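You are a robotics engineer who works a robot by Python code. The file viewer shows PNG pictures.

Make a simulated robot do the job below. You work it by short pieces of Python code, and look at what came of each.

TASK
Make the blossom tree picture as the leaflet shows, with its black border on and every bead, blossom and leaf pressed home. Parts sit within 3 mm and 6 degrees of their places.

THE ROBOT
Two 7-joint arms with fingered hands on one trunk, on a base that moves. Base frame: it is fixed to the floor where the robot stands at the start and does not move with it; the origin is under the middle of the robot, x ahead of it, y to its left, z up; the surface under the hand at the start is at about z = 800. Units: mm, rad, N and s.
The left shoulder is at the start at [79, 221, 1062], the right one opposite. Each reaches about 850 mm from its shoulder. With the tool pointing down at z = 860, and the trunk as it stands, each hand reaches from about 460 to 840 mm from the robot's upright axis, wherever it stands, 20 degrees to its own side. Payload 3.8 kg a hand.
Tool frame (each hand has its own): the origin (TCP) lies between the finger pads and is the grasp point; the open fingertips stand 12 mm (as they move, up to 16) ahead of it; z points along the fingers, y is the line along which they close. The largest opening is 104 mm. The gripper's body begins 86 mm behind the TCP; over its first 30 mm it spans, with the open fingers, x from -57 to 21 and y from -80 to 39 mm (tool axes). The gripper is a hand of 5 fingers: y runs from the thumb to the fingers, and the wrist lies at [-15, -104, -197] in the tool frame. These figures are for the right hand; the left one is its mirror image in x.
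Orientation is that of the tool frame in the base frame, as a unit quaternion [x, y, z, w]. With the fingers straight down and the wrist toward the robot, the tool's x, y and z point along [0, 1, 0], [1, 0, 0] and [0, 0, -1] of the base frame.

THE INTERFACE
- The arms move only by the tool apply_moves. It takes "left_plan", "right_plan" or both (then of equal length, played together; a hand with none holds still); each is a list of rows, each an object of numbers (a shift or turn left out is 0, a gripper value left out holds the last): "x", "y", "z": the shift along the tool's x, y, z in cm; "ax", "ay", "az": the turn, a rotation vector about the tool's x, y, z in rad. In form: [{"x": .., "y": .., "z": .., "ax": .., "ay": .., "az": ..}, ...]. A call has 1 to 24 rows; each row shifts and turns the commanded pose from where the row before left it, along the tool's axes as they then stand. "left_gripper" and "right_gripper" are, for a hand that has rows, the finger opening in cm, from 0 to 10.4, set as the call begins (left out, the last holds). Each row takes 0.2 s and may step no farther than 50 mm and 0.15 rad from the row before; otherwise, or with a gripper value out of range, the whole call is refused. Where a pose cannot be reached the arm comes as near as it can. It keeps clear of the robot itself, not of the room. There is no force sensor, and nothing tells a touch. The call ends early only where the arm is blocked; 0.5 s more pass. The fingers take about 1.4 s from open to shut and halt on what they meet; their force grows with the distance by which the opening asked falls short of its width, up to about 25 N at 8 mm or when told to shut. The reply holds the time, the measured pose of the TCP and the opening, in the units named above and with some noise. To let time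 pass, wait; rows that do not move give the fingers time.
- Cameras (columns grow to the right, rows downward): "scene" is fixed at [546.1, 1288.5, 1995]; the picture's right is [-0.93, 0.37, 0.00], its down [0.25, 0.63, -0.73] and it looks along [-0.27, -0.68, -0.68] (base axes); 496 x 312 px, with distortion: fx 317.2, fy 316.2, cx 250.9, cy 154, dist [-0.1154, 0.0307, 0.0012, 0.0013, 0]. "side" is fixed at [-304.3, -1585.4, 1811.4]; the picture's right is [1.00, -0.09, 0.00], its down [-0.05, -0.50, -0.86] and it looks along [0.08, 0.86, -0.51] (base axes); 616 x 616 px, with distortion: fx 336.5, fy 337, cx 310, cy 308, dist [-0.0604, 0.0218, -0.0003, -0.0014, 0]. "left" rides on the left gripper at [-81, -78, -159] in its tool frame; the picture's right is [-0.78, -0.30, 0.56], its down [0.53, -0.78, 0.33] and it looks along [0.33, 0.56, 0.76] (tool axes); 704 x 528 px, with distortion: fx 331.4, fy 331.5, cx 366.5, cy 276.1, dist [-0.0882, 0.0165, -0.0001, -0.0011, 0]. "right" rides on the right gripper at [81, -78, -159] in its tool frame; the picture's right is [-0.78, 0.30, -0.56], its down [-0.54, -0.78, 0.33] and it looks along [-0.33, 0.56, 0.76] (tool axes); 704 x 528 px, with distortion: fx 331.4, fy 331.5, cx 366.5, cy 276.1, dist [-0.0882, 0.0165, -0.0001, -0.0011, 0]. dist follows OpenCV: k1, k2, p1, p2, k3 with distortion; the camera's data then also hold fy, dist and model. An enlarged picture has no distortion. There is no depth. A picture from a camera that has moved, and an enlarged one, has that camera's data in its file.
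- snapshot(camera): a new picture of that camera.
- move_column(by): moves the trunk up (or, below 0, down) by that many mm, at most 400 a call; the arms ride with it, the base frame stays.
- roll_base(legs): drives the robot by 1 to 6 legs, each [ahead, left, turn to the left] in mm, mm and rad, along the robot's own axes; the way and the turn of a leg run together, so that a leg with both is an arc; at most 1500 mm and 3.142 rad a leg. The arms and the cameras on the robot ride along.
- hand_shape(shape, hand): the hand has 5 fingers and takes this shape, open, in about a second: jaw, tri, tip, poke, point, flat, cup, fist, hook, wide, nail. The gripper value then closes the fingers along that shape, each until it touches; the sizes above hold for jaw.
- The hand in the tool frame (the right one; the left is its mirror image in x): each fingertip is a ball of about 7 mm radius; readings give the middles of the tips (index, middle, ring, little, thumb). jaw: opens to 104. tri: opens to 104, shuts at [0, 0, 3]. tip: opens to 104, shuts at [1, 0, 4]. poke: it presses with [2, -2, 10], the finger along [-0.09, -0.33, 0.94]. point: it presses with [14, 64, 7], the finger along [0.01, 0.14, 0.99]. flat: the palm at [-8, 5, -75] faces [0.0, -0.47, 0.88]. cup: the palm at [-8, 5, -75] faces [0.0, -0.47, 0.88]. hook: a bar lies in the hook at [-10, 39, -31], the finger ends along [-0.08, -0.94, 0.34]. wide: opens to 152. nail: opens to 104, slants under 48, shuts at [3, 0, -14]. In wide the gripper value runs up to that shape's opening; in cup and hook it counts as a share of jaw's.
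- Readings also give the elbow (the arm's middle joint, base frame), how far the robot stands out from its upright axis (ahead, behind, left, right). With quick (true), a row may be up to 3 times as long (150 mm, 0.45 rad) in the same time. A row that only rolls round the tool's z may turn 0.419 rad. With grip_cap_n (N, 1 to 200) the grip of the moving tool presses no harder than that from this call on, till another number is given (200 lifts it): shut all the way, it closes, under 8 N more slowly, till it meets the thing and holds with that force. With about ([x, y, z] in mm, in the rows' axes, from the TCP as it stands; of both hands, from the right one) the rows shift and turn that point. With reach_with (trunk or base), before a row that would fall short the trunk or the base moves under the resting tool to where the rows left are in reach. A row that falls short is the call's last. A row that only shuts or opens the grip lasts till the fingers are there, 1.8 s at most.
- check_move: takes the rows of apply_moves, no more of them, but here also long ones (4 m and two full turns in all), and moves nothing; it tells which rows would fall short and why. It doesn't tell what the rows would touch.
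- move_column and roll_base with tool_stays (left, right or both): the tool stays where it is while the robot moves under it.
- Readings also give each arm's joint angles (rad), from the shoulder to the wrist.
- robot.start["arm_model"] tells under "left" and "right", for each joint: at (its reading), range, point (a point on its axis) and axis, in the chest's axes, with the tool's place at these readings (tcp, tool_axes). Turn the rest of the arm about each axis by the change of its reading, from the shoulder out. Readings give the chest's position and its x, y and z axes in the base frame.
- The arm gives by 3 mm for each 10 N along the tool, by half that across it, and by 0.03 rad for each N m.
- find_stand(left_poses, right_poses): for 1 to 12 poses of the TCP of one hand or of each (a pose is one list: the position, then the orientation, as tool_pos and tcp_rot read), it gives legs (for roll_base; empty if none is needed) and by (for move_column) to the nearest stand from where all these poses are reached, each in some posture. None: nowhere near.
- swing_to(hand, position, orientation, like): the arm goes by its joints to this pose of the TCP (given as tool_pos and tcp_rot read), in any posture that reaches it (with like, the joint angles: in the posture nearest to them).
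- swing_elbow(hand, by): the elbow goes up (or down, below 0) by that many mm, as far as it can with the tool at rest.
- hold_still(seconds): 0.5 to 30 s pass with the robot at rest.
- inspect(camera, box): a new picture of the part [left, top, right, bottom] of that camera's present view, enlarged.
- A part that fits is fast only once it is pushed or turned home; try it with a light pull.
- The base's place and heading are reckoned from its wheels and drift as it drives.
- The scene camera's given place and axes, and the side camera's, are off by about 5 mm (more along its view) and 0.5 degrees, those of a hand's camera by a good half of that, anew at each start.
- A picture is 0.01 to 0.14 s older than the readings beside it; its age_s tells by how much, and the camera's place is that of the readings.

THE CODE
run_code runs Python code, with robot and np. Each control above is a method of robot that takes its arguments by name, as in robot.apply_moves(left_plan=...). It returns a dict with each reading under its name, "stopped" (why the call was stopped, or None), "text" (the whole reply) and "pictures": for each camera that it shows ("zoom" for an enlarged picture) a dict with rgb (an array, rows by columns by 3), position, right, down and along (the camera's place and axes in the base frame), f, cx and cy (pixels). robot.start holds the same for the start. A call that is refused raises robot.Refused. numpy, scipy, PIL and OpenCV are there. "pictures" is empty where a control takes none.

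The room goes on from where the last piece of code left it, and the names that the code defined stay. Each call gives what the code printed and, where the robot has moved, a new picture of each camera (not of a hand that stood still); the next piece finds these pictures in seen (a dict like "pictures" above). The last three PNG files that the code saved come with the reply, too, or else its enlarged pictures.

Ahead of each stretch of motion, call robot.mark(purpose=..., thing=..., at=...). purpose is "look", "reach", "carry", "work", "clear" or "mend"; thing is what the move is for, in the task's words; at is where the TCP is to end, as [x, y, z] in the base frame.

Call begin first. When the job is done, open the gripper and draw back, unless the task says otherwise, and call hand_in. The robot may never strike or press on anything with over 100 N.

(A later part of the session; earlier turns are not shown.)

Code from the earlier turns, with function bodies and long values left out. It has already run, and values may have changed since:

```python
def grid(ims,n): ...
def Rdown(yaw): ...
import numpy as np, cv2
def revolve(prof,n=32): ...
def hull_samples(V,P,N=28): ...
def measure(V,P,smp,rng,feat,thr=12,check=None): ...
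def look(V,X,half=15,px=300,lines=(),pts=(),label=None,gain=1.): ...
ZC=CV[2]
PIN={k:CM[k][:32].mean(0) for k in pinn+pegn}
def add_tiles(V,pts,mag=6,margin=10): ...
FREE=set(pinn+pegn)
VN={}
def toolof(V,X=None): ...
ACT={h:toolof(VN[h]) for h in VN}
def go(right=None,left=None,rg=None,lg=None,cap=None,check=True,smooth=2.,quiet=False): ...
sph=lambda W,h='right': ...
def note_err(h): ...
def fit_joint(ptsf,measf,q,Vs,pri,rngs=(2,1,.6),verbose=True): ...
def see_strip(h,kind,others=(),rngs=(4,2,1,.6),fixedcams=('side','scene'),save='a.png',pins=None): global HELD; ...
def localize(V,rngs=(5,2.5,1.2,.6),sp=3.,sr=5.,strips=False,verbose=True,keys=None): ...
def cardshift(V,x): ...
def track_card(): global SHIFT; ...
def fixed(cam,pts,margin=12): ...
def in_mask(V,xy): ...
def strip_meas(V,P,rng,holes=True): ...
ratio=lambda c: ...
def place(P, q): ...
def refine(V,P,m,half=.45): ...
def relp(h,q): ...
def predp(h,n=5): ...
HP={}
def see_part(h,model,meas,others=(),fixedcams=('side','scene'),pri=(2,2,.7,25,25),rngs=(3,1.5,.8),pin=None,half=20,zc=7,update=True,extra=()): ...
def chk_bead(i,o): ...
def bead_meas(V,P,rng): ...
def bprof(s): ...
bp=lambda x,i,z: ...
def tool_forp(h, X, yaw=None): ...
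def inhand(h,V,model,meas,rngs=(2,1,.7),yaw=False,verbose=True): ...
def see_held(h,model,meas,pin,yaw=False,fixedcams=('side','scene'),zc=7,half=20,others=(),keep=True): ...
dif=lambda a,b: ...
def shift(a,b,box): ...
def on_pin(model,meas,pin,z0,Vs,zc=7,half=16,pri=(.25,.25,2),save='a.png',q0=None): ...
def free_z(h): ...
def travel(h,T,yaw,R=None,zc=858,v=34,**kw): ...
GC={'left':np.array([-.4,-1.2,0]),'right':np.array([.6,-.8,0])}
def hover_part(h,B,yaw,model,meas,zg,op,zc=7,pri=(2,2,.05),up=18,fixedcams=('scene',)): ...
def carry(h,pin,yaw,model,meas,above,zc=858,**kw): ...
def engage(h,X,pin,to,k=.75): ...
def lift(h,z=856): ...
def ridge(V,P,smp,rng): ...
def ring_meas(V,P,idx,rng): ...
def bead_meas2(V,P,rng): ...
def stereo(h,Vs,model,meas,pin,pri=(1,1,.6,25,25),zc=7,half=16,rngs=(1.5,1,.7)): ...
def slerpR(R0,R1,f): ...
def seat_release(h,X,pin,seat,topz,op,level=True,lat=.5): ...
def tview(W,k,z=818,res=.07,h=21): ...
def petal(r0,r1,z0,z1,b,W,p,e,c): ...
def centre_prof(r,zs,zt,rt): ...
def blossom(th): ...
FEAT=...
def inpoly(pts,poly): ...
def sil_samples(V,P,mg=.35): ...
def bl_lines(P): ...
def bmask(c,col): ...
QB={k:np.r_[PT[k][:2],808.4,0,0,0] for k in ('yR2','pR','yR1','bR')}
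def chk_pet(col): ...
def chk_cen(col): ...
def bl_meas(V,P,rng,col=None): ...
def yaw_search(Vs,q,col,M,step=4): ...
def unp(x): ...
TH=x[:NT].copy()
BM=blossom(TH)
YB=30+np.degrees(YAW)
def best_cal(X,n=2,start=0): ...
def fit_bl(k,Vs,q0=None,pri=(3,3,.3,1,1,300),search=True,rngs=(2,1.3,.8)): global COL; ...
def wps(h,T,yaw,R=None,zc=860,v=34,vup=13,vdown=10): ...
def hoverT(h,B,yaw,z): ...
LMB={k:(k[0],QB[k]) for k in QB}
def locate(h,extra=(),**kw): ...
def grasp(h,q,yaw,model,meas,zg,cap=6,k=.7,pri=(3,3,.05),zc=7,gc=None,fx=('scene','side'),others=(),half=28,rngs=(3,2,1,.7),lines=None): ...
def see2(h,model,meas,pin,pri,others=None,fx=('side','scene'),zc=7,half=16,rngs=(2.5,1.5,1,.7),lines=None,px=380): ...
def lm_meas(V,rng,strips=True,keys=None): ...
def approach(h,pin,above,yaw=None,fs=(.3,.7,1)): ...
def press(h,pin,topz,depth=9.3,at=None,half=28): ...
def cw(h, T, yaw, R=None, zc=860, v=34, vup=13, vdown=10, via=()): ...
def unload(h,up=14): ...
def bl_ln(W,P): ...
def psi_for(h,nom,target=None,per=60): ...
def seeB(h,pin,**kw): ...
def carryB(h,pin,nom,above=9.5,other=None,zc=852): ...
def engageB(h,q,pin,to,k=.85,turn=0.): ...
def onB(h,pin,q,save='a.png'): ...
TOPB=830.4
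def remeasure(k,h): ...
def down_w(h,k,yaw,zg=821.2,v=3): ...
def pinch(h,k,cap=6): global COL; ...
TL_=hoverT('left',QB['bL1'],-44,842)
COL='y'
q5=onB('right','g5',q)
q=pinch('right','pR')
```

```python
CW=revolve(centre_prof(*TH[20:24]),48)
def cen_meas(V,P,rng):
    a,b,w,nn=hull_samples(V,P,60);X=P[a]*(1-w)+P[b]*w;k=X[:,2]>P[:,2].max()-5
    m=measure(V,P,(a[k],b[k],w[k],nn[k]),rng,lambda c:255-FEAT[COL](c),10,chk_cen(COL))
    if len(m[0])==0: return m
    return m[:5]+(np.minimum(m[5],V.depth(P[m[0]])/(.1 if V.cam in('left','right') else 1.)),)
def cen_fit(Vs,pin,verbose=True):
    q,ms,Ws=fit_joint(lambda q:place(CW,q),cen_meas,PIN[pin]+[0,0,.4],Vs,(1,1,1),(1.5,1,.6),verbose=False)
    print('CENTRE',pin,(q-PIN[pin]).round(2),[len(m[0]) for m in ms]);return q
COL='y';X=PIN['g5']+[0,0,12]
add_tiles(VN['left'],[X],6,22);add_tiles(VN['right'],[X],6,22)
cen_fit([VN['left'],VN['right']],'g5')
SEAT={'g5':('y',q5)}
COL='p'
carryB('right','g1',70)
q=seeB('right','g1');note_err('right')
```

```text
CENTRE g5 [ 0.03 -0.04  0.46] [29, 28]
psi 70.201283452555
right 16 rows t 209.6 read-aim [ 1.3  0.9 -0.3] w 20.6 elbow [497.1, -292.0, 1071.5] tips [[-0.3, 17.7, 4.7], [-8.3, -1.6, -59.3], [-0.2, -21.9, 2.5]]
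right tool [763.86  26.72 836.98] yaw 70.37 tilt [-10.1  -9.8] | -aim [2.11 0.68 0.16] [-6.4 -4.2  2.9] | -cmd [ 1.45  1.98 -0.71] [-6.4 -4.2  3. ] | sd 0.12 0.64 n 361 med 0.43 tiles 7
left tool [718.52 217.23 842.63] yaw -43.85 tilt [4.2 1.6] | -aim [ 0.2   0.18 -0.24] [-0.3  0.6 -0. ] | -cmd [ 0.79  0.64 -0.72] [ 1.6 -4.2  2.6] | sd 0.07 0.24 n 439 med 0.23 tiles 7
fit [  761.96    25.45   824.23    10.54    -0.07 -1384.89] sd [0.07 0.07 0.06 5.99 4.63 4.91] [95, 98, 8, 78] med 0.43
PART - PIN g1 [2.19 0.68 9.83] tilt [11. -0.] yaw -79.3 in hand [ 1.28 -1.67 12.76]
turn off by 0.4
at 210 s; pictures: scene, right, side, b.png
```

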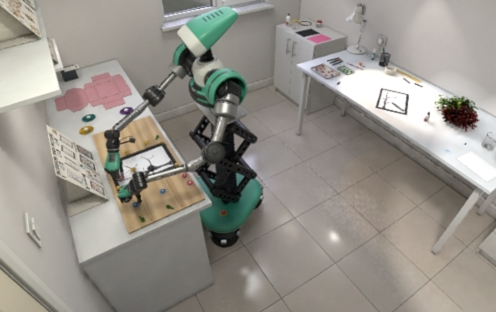

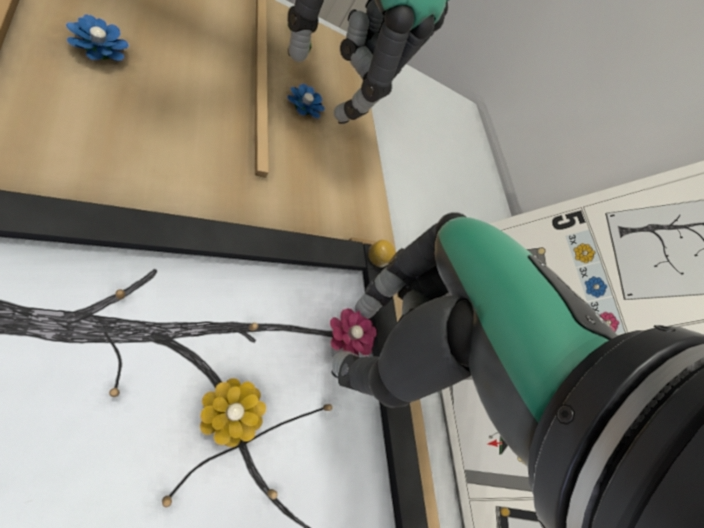

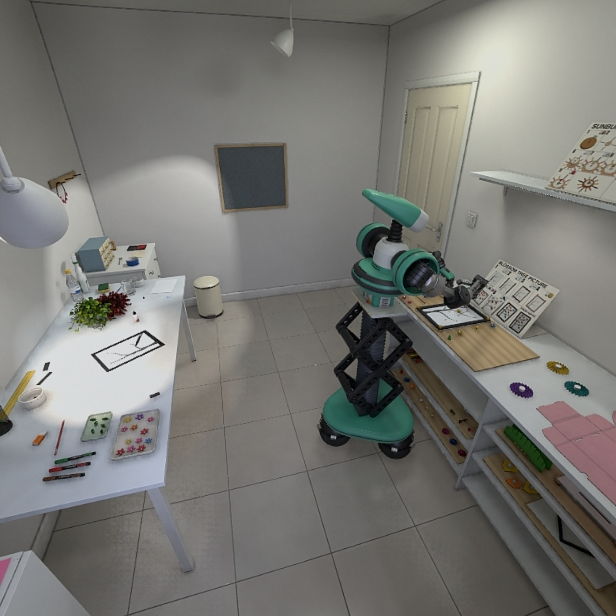

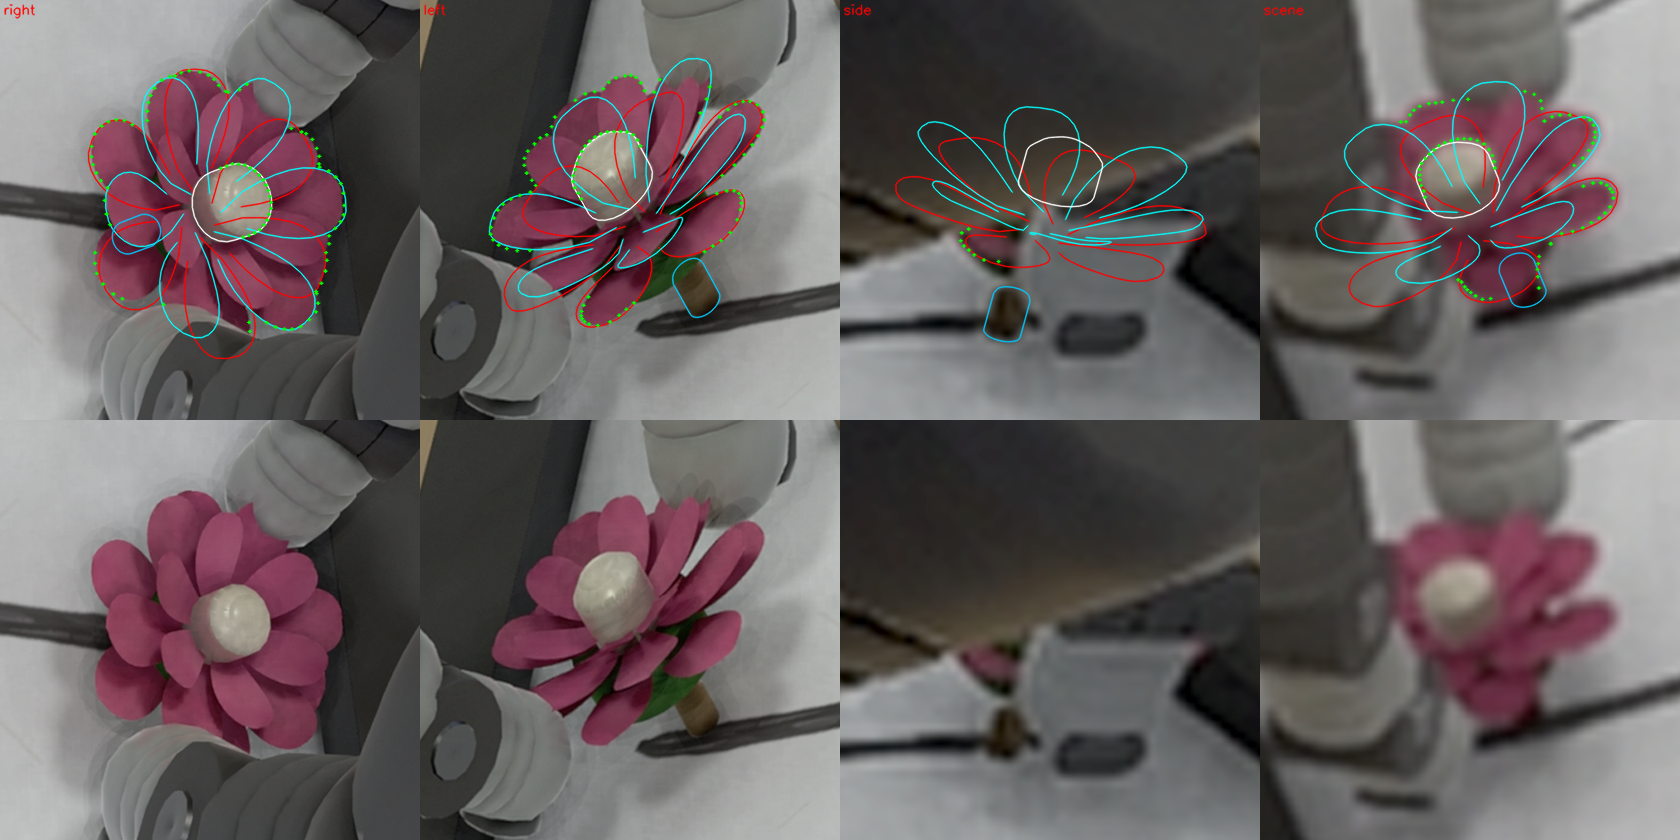

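```python
engageB('right',q,'g1',2.8,k=.92)
q=seeB('right','g1')
```

```text
right 4 rows t 210.8 read-aim [ 0.1 -1.  -0.3] w 22.4 tips [[-0.3, 17.7, 4.7], [-8.3, -1.6, -59.3], [-0.2, -21.9, 2.5]]
right tool [761.5   25.96 829.64] yaw 70.35 tilt [-10.6  -9.7] | -aim [-0.35 -0.14 -0.28] [ 0.3  0.3 -0.3] | -cmd [ 1.13  1.79 -1.02] [-6.3 -3.7  2.7] | sd 0.11 0.58 n 359 med 0.42 tiles 9
left tool [718.59 217.31 842.82] yaw -43.86 tilt [4.1 2.1] | -aim [0.07 0.08 0.19] [ 0.5  0.1 -0.1] | -cmd [ 0.87  0.72 -0.53] [ 2.1 -4.1  2.5] | sd 0.09 0.28 n 407 med 0.23 tiles 7
fit [  759.76    24.61   817.33   -24.7     13.37 -1382.19] sd [0.07 0.07 0.06 6.08 4.66 4.76] [96, 103, 6, 77] med 0.39
PART - PIN g1 [-0.02 -0.17  2.94] tilt [-25.  13.] yaw -79.2 in hand [ 1.1  -1.7  12.32]
turn off by 0.6
at 211 s; pictures: scene, right, side, b.png
```

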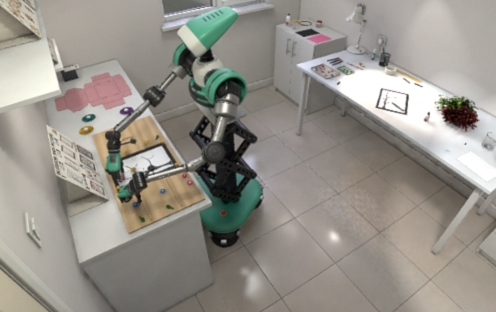

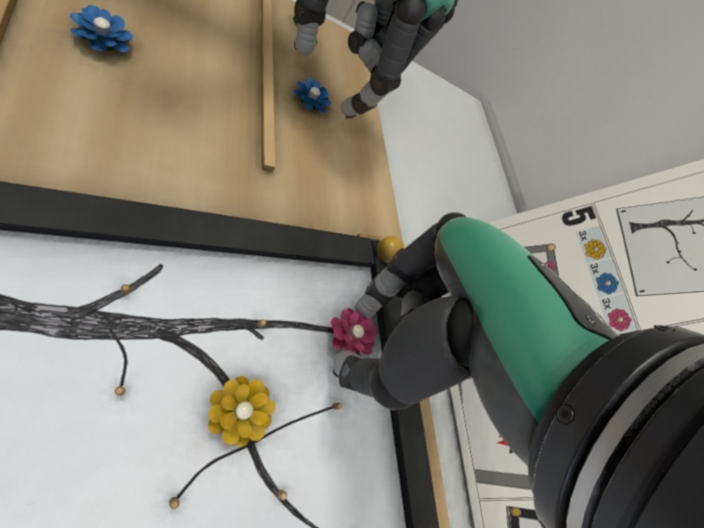

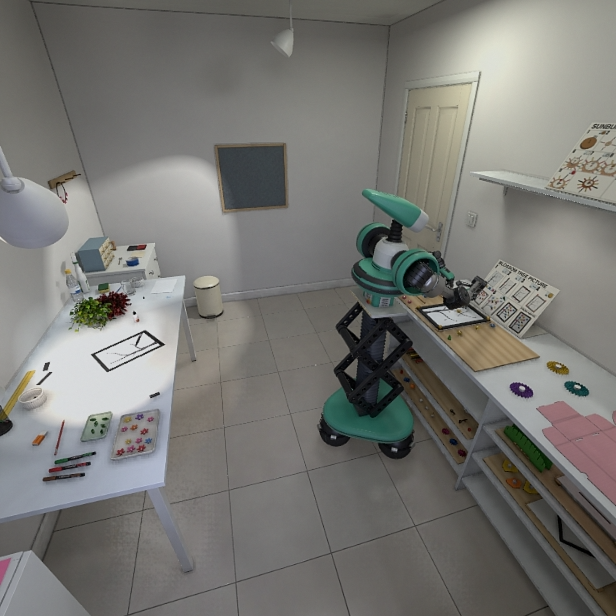

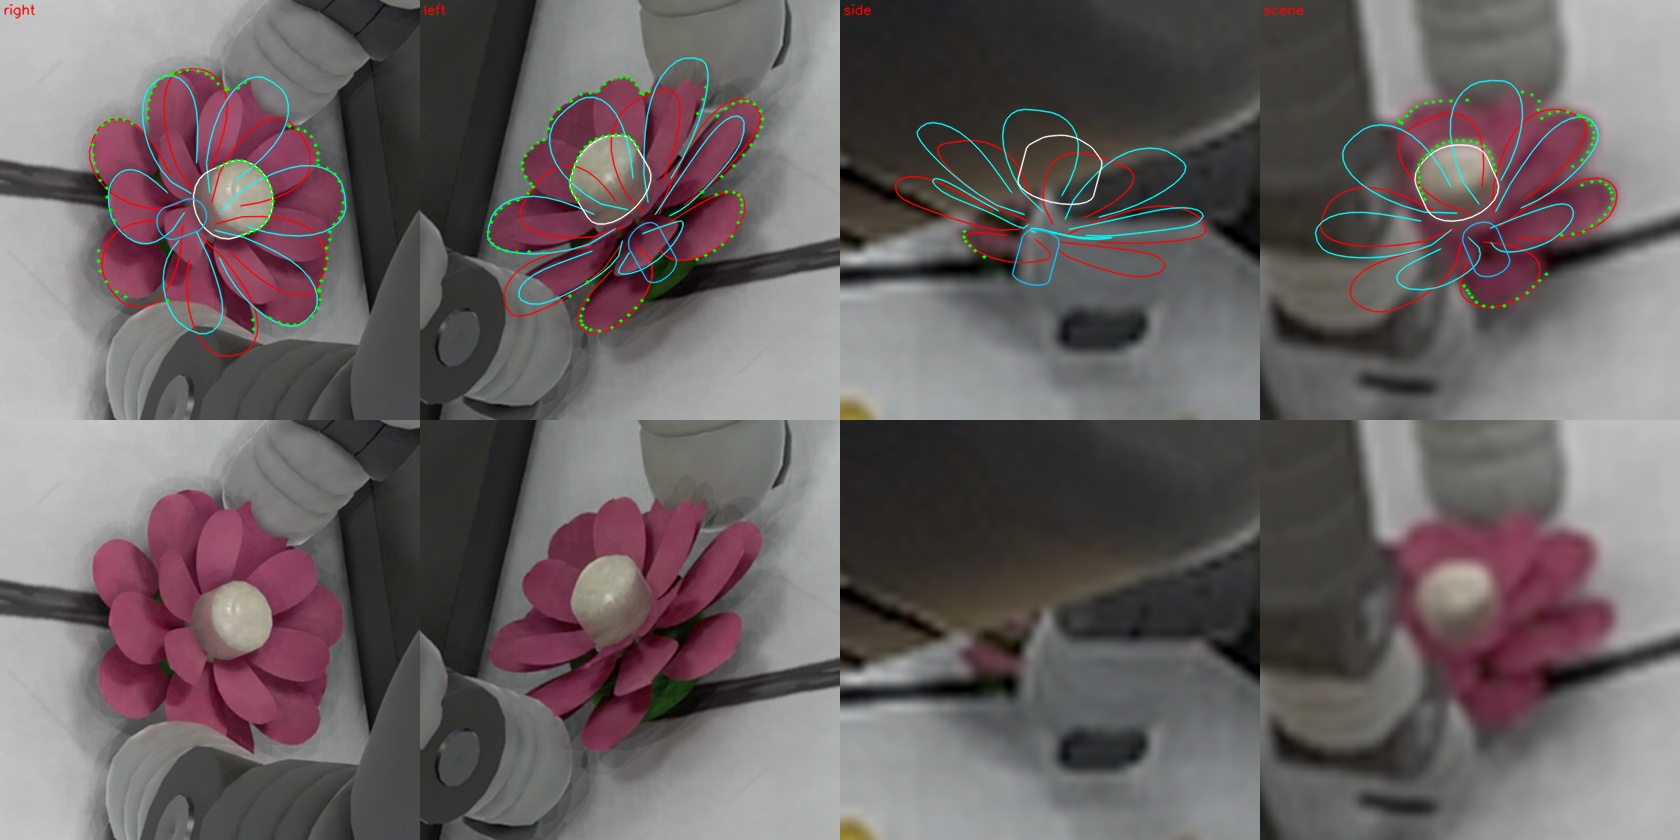

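```python
def onB(h,pin,q,save='a.png'):
    o='left' if h=='right' else 'right';X=PIN[pin]+[0,0,8];q0=np.r_[PIN[pin]+[0,0,.4],0,0,q[5]]
    Vs=[locate(h,[X],cal=False),locate(o,[X],cal=False)]+[fixed(c,[X]) for c in ('side','scene')]
    cen_fit(Vs[:2],pin)
    q,ms,Vs=fit_joint(lambda q:place(BM,q),bl_meas,q0,Vs,(1,1,2,50,50,150),(2.5,1.5,1,.7),verbose=False)
    print('ON PIN',pin,(q[:3]-PIN[pin]).round(2),'tilt',q[3:5].round(0),'turn off by %.1f'%((np.degrees(q[5]*1e-3)-YB+30)%60-30),[len(m[0]) for m in ms])
    grid([look(W,X,24,400,bl_ln(W,place(BM,q)),[(m[4],(0,255,0))],W.cam,gain=1.3) for W,m in zip(Vs,ms)],4).save(save);return q
def finishB(h,pin,q,name):
    seat_release(h,q,pin,.3,TOPB,38);FREE.discard(pin)
    q=onB(h,pin,q);SEAT[pin]=(COL,q)
    globals()['UNL']={k:ACT[k] for k in ACT}
    if np.linalg.norm((q[:3]-PIN[pin])[:2])<1 and q[2]-ZC<1.2 and np.abs(q[3:5]).max()<45:
        robot.mark(purpose="work",thing="press the %s blossom home"%name,at=[round(float(v)) for v in np.r_[PIN[pin][:2],841]])
        return press(h,pin,TOPB,9.3)
    print('NOT PRESSED')
finishB('right','g1',q,'pink')
```

```text
right 2 rows t 211.5 read-aim [-1.5 -1.5  0.5] w 22.4 tips [[-0.3, 17.7, 4.7], [-8.3, -1.6, -59.3], [-0.2, -21.9, 2.5]]
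right 6 rows t 214.2 read-aim [-0.7 -1.4  1.3] w 39.5 tips [[-0.2, 26.7, 4.5], [-9.6, -3.9, -47.7], [0.1, -26.8, 3.0]]
right tool [759.88  24.96 845.64] yaw 70.35 tilt [-4.3  3.3] | -aim [-0.66 -0.18  0.54] [ 3.3  4.3 -0.1] | -cmd [ 0.42  1.71 -0.49] [-3.2  0.7  2.7] | sd 0.13 0.64 n 371 med 0.37 tiles 7
left tool [718.64 217.15 842.64] yaw -43.85 tilt [4.5 1.8] | -aim [ 0.05 -0.16 -0.19] [-0.4 -0.4  0.2] | -cmd [ 0.92  0.55 -0.72] [ 1.8 -4.5  2.6] | sd 0.08 0.26 n 421 med 0.21 tiles 7
CENTRE g1 [-0.15 -0.23  0.36] [32, 32]
ON PIN g1 [-0.05 -0.1   0.27] tilt [6. 0.] turn off by 1.4 [106, 121, 7, 85]
right 7 rows t 217.3 read-aim [-0.8  0.8 11.1] w 0.0 tips [[1.9, 1.8, 4.5], [-7.6, -2.8, -56.5], [-0.7, -7.5, 3.7]]
right tool [759.9   26.33 841.92] yaw 70.40 tilt [-2.2  4.8] | -aim [-0.38  1.26  0.92] [ 1.5 -2.1  0.9] | -cmd [0.02 2.94 9.73] [-1.7 -1.4  3.5] | sd 0.13 0.64 n 360 med 0.41 tiles 7
PRESS about 34 N, tool z - top 11.5
left tool [717.08 216.23 843.78] yaw -43.84 tilt [6.3 3. ] | -aim [-1.56 -0.92  1.15] [ 1.2 -1.9  0.2] | -cmd [-0.65 -0.37  0.43] [ 3.  -6.3  2.8] | sd 0.08 0.27 n 416 med 0.23 tiles 7
at 222 s; pictures: scene, right, side, a.png, c.png
```

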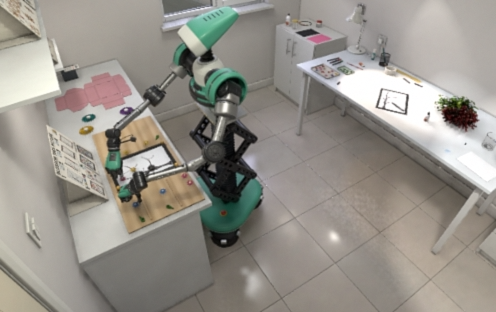

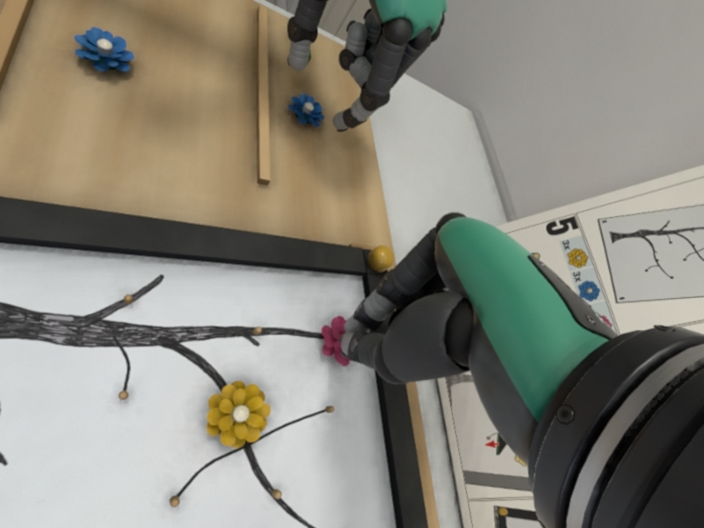

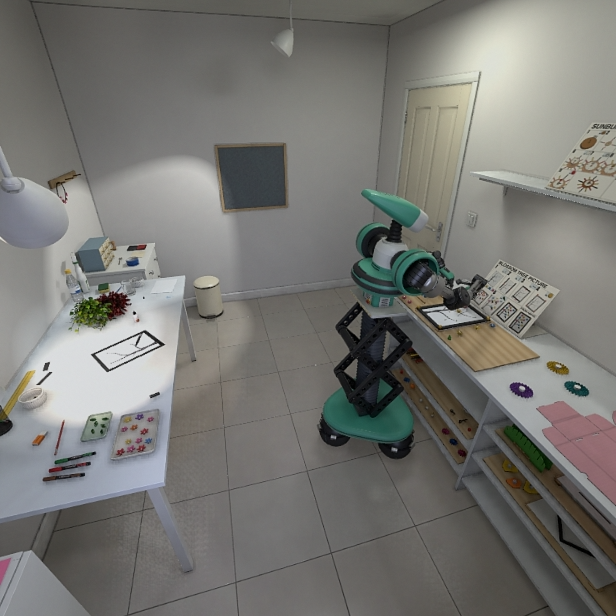

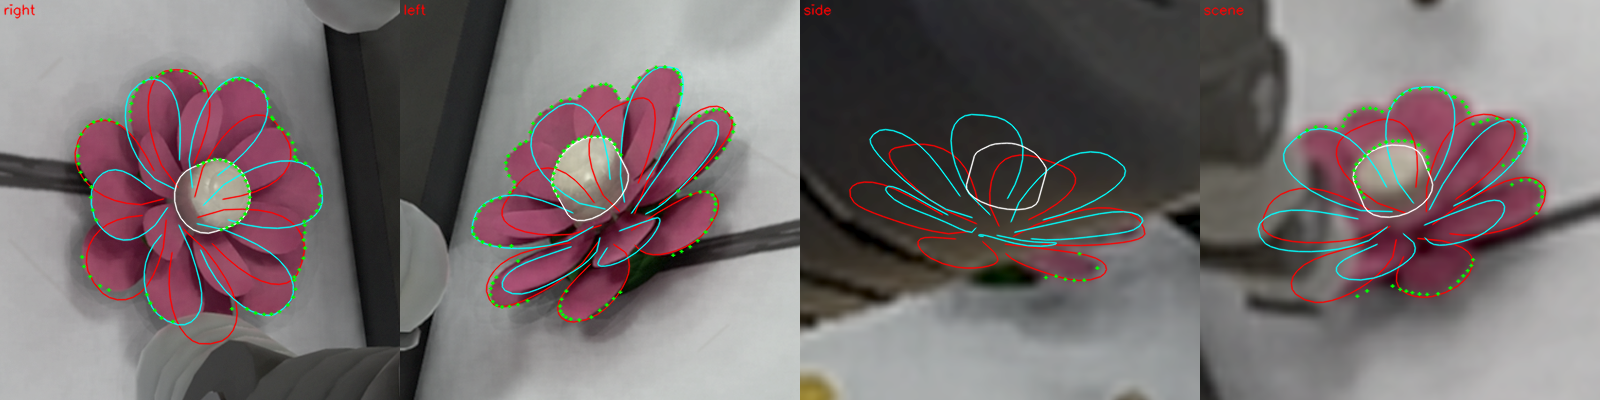

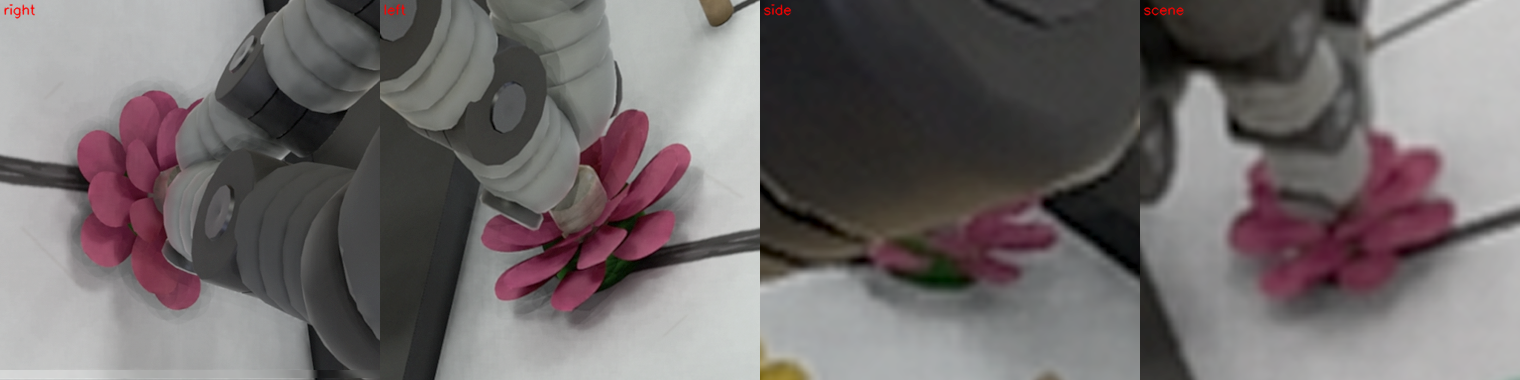

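```python
def switch(h,pin,nxt,psi_n,k,psi_k,op=45,hz=842,via=()):
    # h has just pressed on pin; it leaves for blossom nxt while the other hand pinches k
    global COL
    o='left' if h=='right' else 'right';names={'y':'yellow','p':'pink','b':'blue'}
    remeasure(k,o)
    robot.mark(purpose="clear",thing="the pressed blossom",at=[round(float(v)) for v in np.r_[PIN[pin][:2],848]])
    unload(h,16);ACT[o]=UNL[o]
    robot.mark(purpose="reach",thing="a %s blossom (%s hand) and a %s blossom (%s hand)"%(names[k[0]],o,names[nxt[0]],h),at=[round(float(v)) for v in np.r_[QB[k][:2],821]])
    T=hoverT(h,QB[nxt],psi_n,hz)
    go(**{h:cw(h,T,psi_n,zc=862,v=28,via=via),o:down_w(o,k,psi_k),h[0]+'g':op},quiet=True);ACT[h]=(T,Rdown(psi_n))
    q=pinch(o,k);note_err(h)
    COL=SEAT[pin][0];SEAT[pin]=(COL,onB(h,pin,SEAT[pin][1]));COL=k[0];return q
q=switch('right','g1','yR1',56.8,'bL1',-44,op=42)
```

```text
fit [717.13 217.42 808.46   0.08   0.04 352.17] sd [0.14 0.09 0.19 0.99 0.99 5.04] [118, 89, 0] med 0.38
bL1 changed [  0.03  -0.03 -19.39]
right 2 rows t 224.8 read-aim [-0.1 -1.3  0.4] w 0.0 tips [[2.3, 4.0, 4.0], [-9.5, -4.8, -48.3], [-1.2, -7.1, 2.8]]
left 1 rows t 229.8 read-aim [-1.1 -1.  -0.9] w 29.1 elbow [323.5, 256.9, 1049.9] tips [[0.2, 18.3, 2.4], [8.6, -2.1, -51.4], [-0.2, -22.2, 3.4]]
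left tool [718.07 217.74 820.81] yaw -44.06 tilt [ 0.4 -3.4] | -aim [-0.1   0.31 -0.39] [-3.4 -0.4 -1. ] | -cmd [ 0.91  0.9  -1.11] [-1.6 -4.9  1.6] | sd 0.09 0.33 n 368 med 0.19 tiles 6
right tool [ 727.72 -187.83  841.51] yaw 56.67 tilt [ 1.1 -3.4] | -aim [ 1.56 -0.2  -0.49] [-3.4 -1.1 -2.3] | -cmd [ 1.35  0.54 -1.3 ] [-3.4 -1.  -2.3] | sd 0.05 0.19 n 678 med 0.22 tiles 8
fit [717.19 217.36 808.68   2.57 -17.14 359.3 ] sd [0.21 0.13 0.24 9.83 8.11 7.62] [102, 0, 15, 62] med 0.42
IN HAND [-0.89 -0.4  12.14] moved [  0.06  -0.06   0.22   2.49 -17.18   7.13]
right tool [ 727.79 -187.79  841.46] yaw 56.69 tilt [ 0.6 -3.2] | -aim [ 0.07  0.03 -0.05] [0.2 0.4 0.5] | -cmd [ 1.43  0.58 -1.35] [-3.2 -0.6 -1.9] | sd 0.05 0.19 n 666 med 0.22 tiles 9
left tool [718.06 217.75 820.84] yaw -44.06 tilt [ 0.6 -3.4] | -aim [-0.04 -0.    0.02] [ 0.  -0.3  0.2] | -cmd [ 0.9   0.91 -1.08] [-1.6 -5.1  1.7] | sd 0.09 0.29 n 371 med 0.23 tiles 6
CENTRE g1 [ 0.02 -0.03  0.47] [32, 32]
ON PIN g1 [0.03 0.26 0.41] tilt [14.  3.] turn off by 1.5 [118, 121, 99, 112]
at 230 s; pictures: scene, right, left, side, b.png, a.png
```

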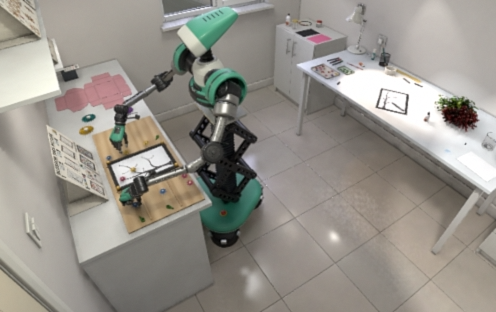

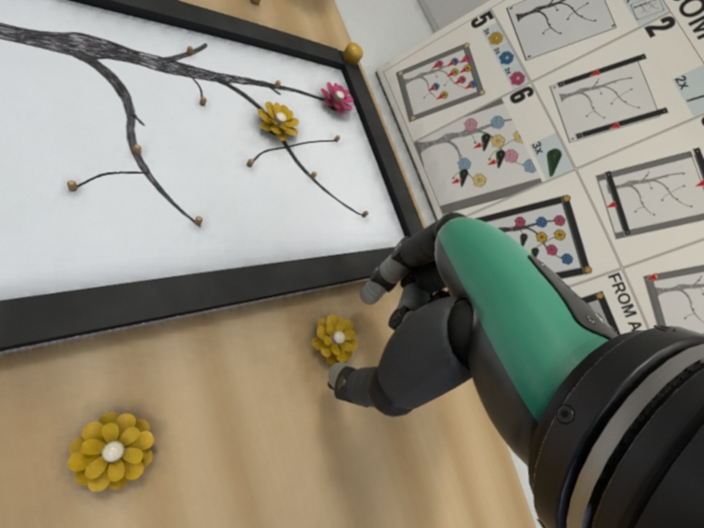

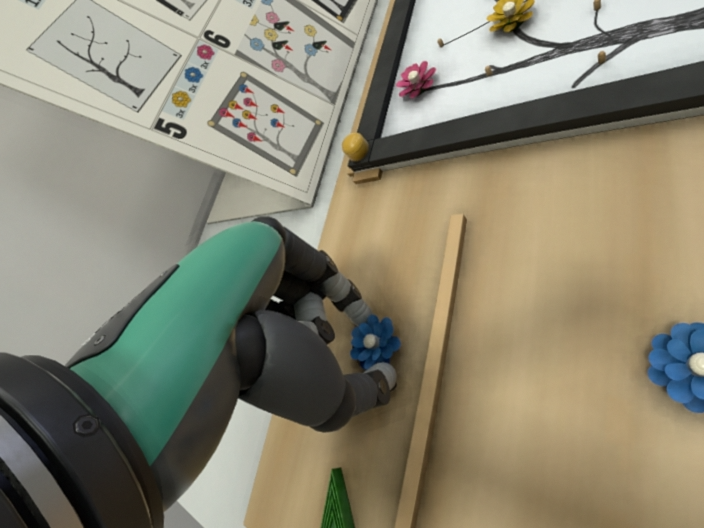

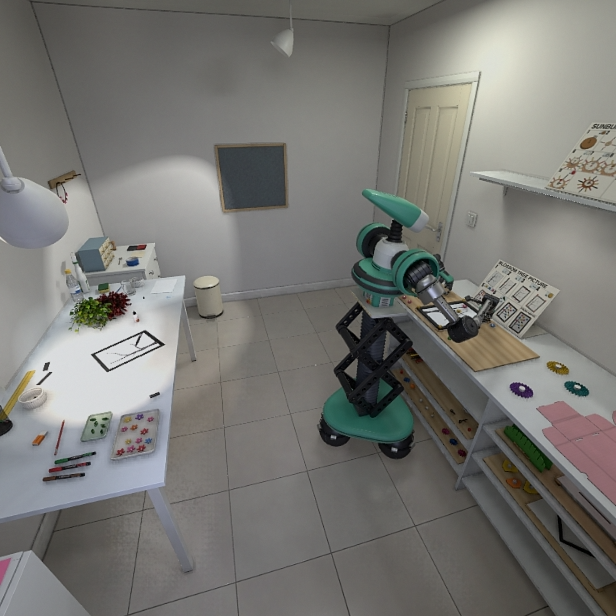

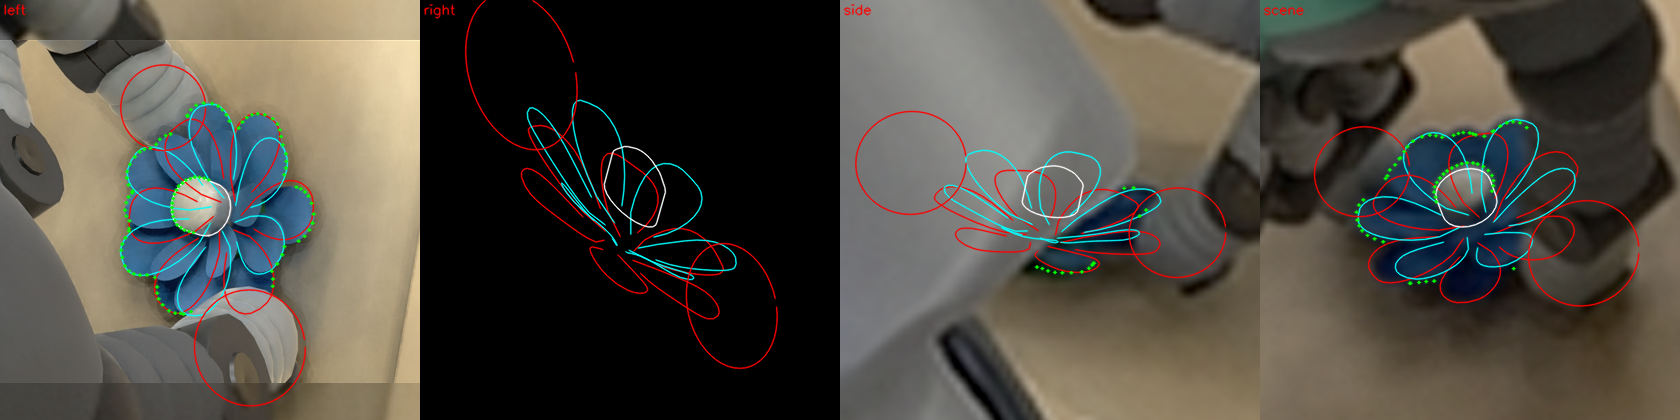

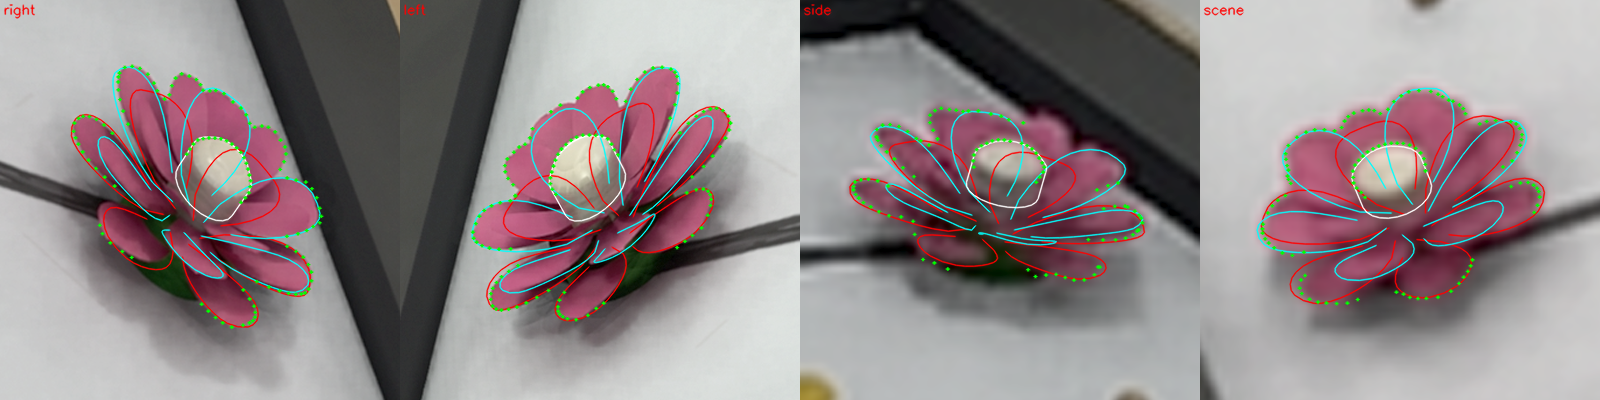

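```python
carryB('left','g2',-25)
q=seeB('left','g2');note_err('left')
```

```text
psi -24.43695643007811
left 14 rows t 233.0 read-aim [ 0.4  0.4 -0.8] w 26.3 elbow [312.5, 210.2, 1005.7] tips [[0.3, 19.1, 4.0], [9.8, -1.6, -58.7], [0.0, -21.7, 2.1]]
left tool [706.79  23.69 836.69] yaw -24.25 tilt [ -8.1 -13.5] | -aim [ 0.93 -0.1   0.66] [-2.2 -5.7  3.3] | -cmd [ 1.25  0.04 -0.87] [-2.2 -5.7  3.3] | sd 0.06 0.27 n 539 med 0.32 tiles 10
right tool [ 727.75 -187.92  841.45] yaw 56.68 tilt [ 0.8 -3. ] | -aim [-0.03 -0.13 -0.02] [ 0.2 -0.2 -0.3] | -cmd [ 1.39  0.45 -1.37] [-3.  -0.8 -2.1] | sd 0.06 0.20 n 637 med 0.22 tiles 9
fit [704.99  22.9  825.    22.12  40.05 707.48] sd [0.07 0.07 0.07 4.95 5.32 4.83] [97, 99, 85, 77] med 0.32
PART - PIN g2 [ 0.03 -0.11 10.6 ] tilt [22. 40.] yaw 40.5 in hand [-1.28 -1.29 11.73]
turn off by 0.3
at 233 s; pictures: scene, left, side, b.png
```

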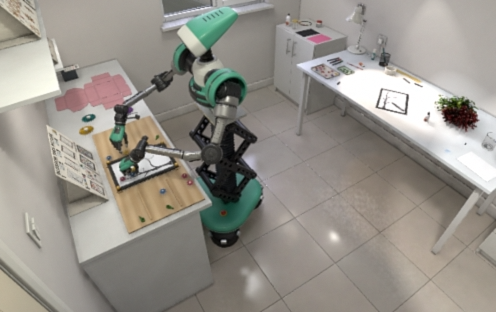

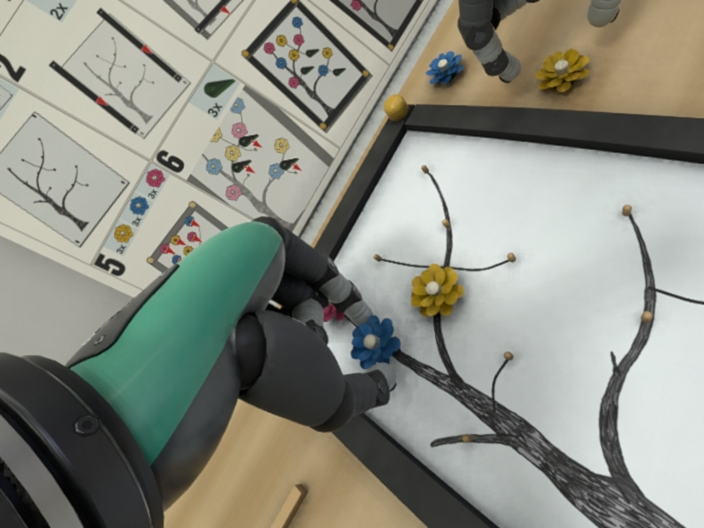

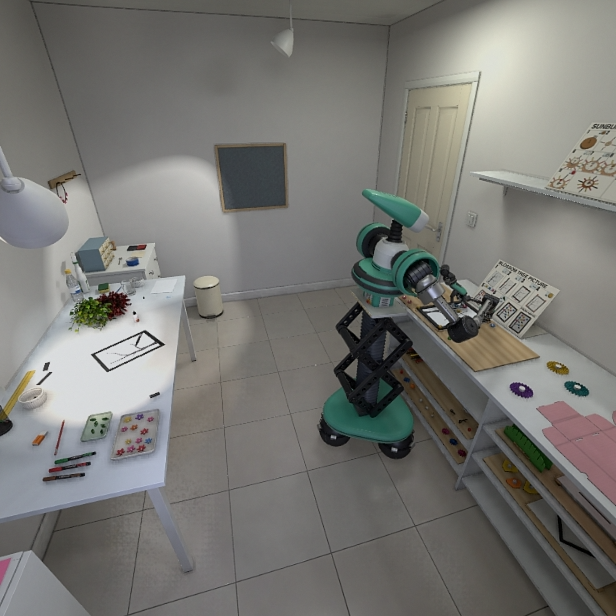

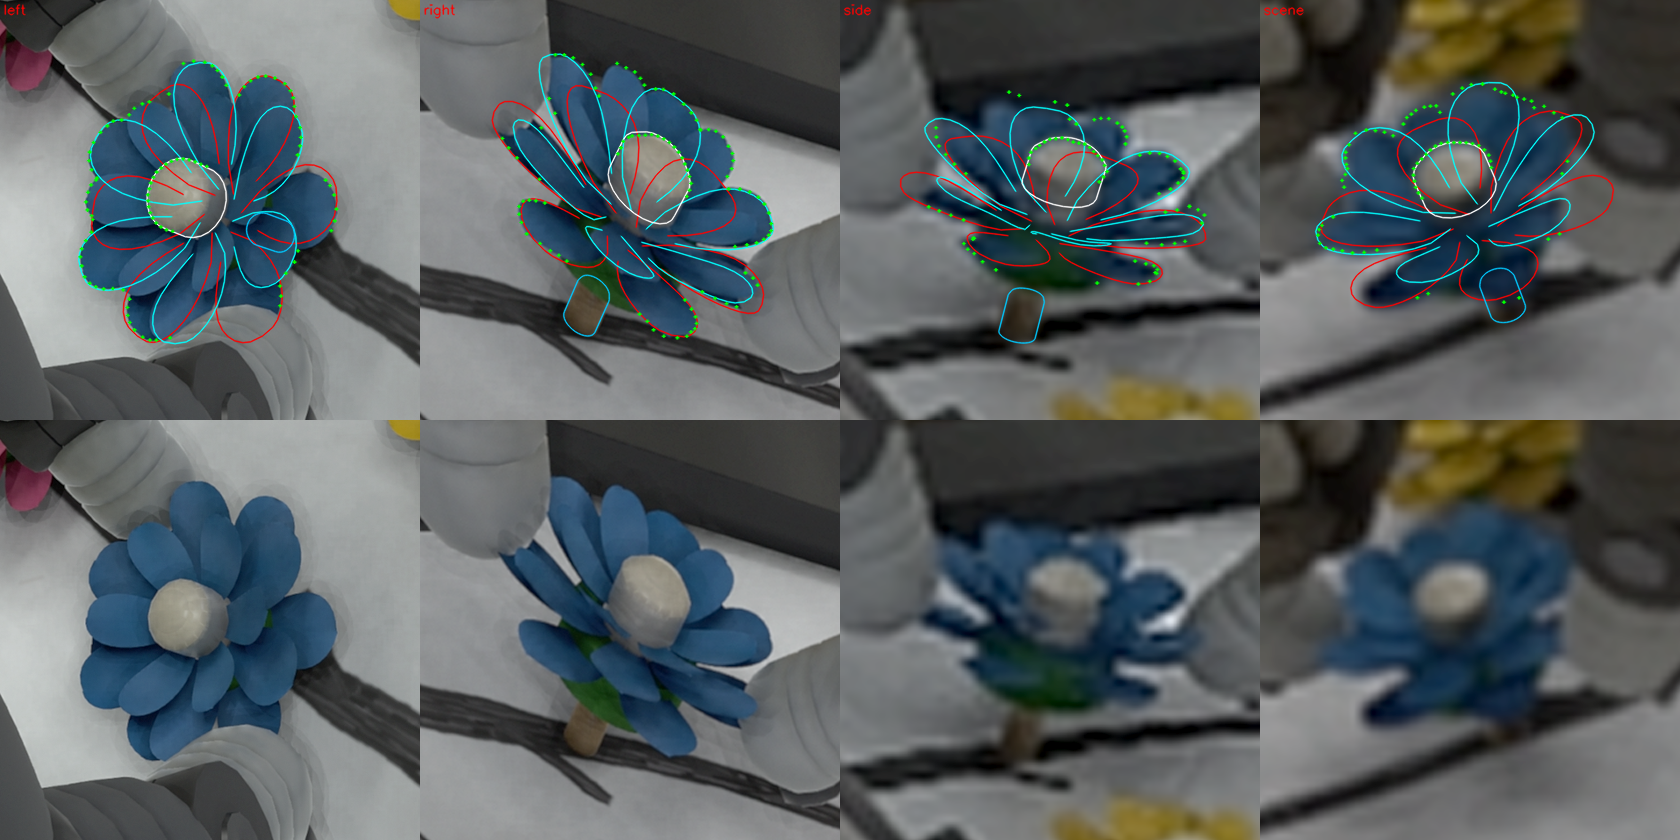

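```python
def setB(h,pin,q,name,k=.9):
    z0=HP[h][0][2]
    engageB(h,q,pin,2.6,k=k);q=seeB(h,pin)
    if np.linalg.norm((q[:3]-PIN[pin])[:2])<.95 and q[2]-ZC<3.9 and z0-HP[h][0][2]<1.0 and np.abs(q[3:5]).max()<90: finishB(h,pin,q,name)
    else: print('HELD BACK')
    return q
q=setB('left','g2',q,'blue')
```

```text
left 4 rows t 234.1 read-aim [ 0.  -0.1  1.4] w 26.3 tips [[0.3, 19.1, 4.0], [9.8, -1.6, -58.7], [0.0, -21.7, 2.1]]
left tool [706.22  23.5  828.92] yaw -24.23 tilt [ -8.7 -13.4] | -aim [-0.54 -0.29  0.22] [-0.   0.6  0.4] | -cmd [ 0.75 -0.28 -0.64] [-2.2 -5.1  3.7] | sd 0.05 0.27 n 513 med 0.35 tiles 9
right tool [ 727.71 -187.84  841.47] yaw 56.67 tilt [ 1.  -3.2] | -aim [-0.04  0.07  0.02] [-0.2 -0.1 -0.1] | -cmd [ 1.35  0.53 -1.34] [-3.2 -1.  -2.2] | sd 0.06 0.20 n 614 med 0.24 tiles 9
fit [704.6   22.81 817.23  28.15  20.77 696.3 ] sd [0.08 0.07 0.07 4.92 5.45 4.87] [100, 99, 89, 70] med 0.33
PART - PIN g2 [-0.36 -0.21  2.83] tilt [28. 21.] yaw 39.9 in hand [-1.11 -1.16 11.72]
turn off by -0.3
left 2 rows t 234.7 read-aim [ 1.1 -0.7  0.4] w 26.3 tips [[0.3, 19.1, 4.0], [9.8, -1.6, -58.7], [0.5, -22.0, 2.9]]
left 6 rows t 237.2 read-aim [-1.4 -0.3  0.6] w 38.2 tips [[-0.4, 25.8, 4.2], [8.4, -4.6, -47.6], [0.5, -26.1, 2.2]]
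left tool [705.65  23.01 844.28] yaw -24.26 tilt [-2.   3.4] | -aim [-0.2  -0.04 -0.82] [ 3.4  2.  -0.6] | -cmd [ 0.47 -0.28 -1.45] [ 1.3 -3.1  3.1] | sd 0.06 0.28 n 511 med 0.33 tiles 10
right tool [ 727.69 -187.87  841.49] yaw 56.68 tilt [ 1.  -3.1] | -aim [-0.02 -0.02  0.02] [ 0.1 -0.   0.1] | -cmd [ 1.33  0.5  -1.32] [-3.1 -1.  -2.1] | sd 0.05 0.19 n 638 med 0.22 tiles 10
CENTRE g2 [ 0.1  -0.29  0.27] [32, 33]
ON PIN g2 [-0.02 -0.24  0.43] tilt [0. 3.] turn off by -0.9 [112, 124, 115, 106]
left 7 rows t 240.5 read-aim [ 0.6 -2.3 10.8] w 0.1 tips [[-2.7, 2.5, 4.0], [9.2, -2.6, -58.3], [0.1, -6.9, 3.0]]
left tool [705.87  22.68 841.08] yaw -24.28 tilt [3.3 2.5] | -aim [ 0.1  -0.36  0.08] [-0.9 -5.3 -0.4] | -cmd [ 0.6  -0.63  7.92] [ 0.4 -8.5  2.7] | sd 0.06 0.28 n 508 med 0.32 tiles 10
PRESS about 31 N, tool z - top 10.7
right tool [ 726.17 -187.78  842.25] yaw 56.68 tilt [ 2.7 -2.8] | -aim [-1.53  0.09  0.76] [ 0.3 -1.7  0.1] | -cmd [-0.2   0.59 -0.56] [-2.8 -2.7 -2. ] | sd 0.06 0.20 n 623 med 0.20 tiles 10
at 241 s; pictures: scene, left, side, b.png, a.png, c.png
```

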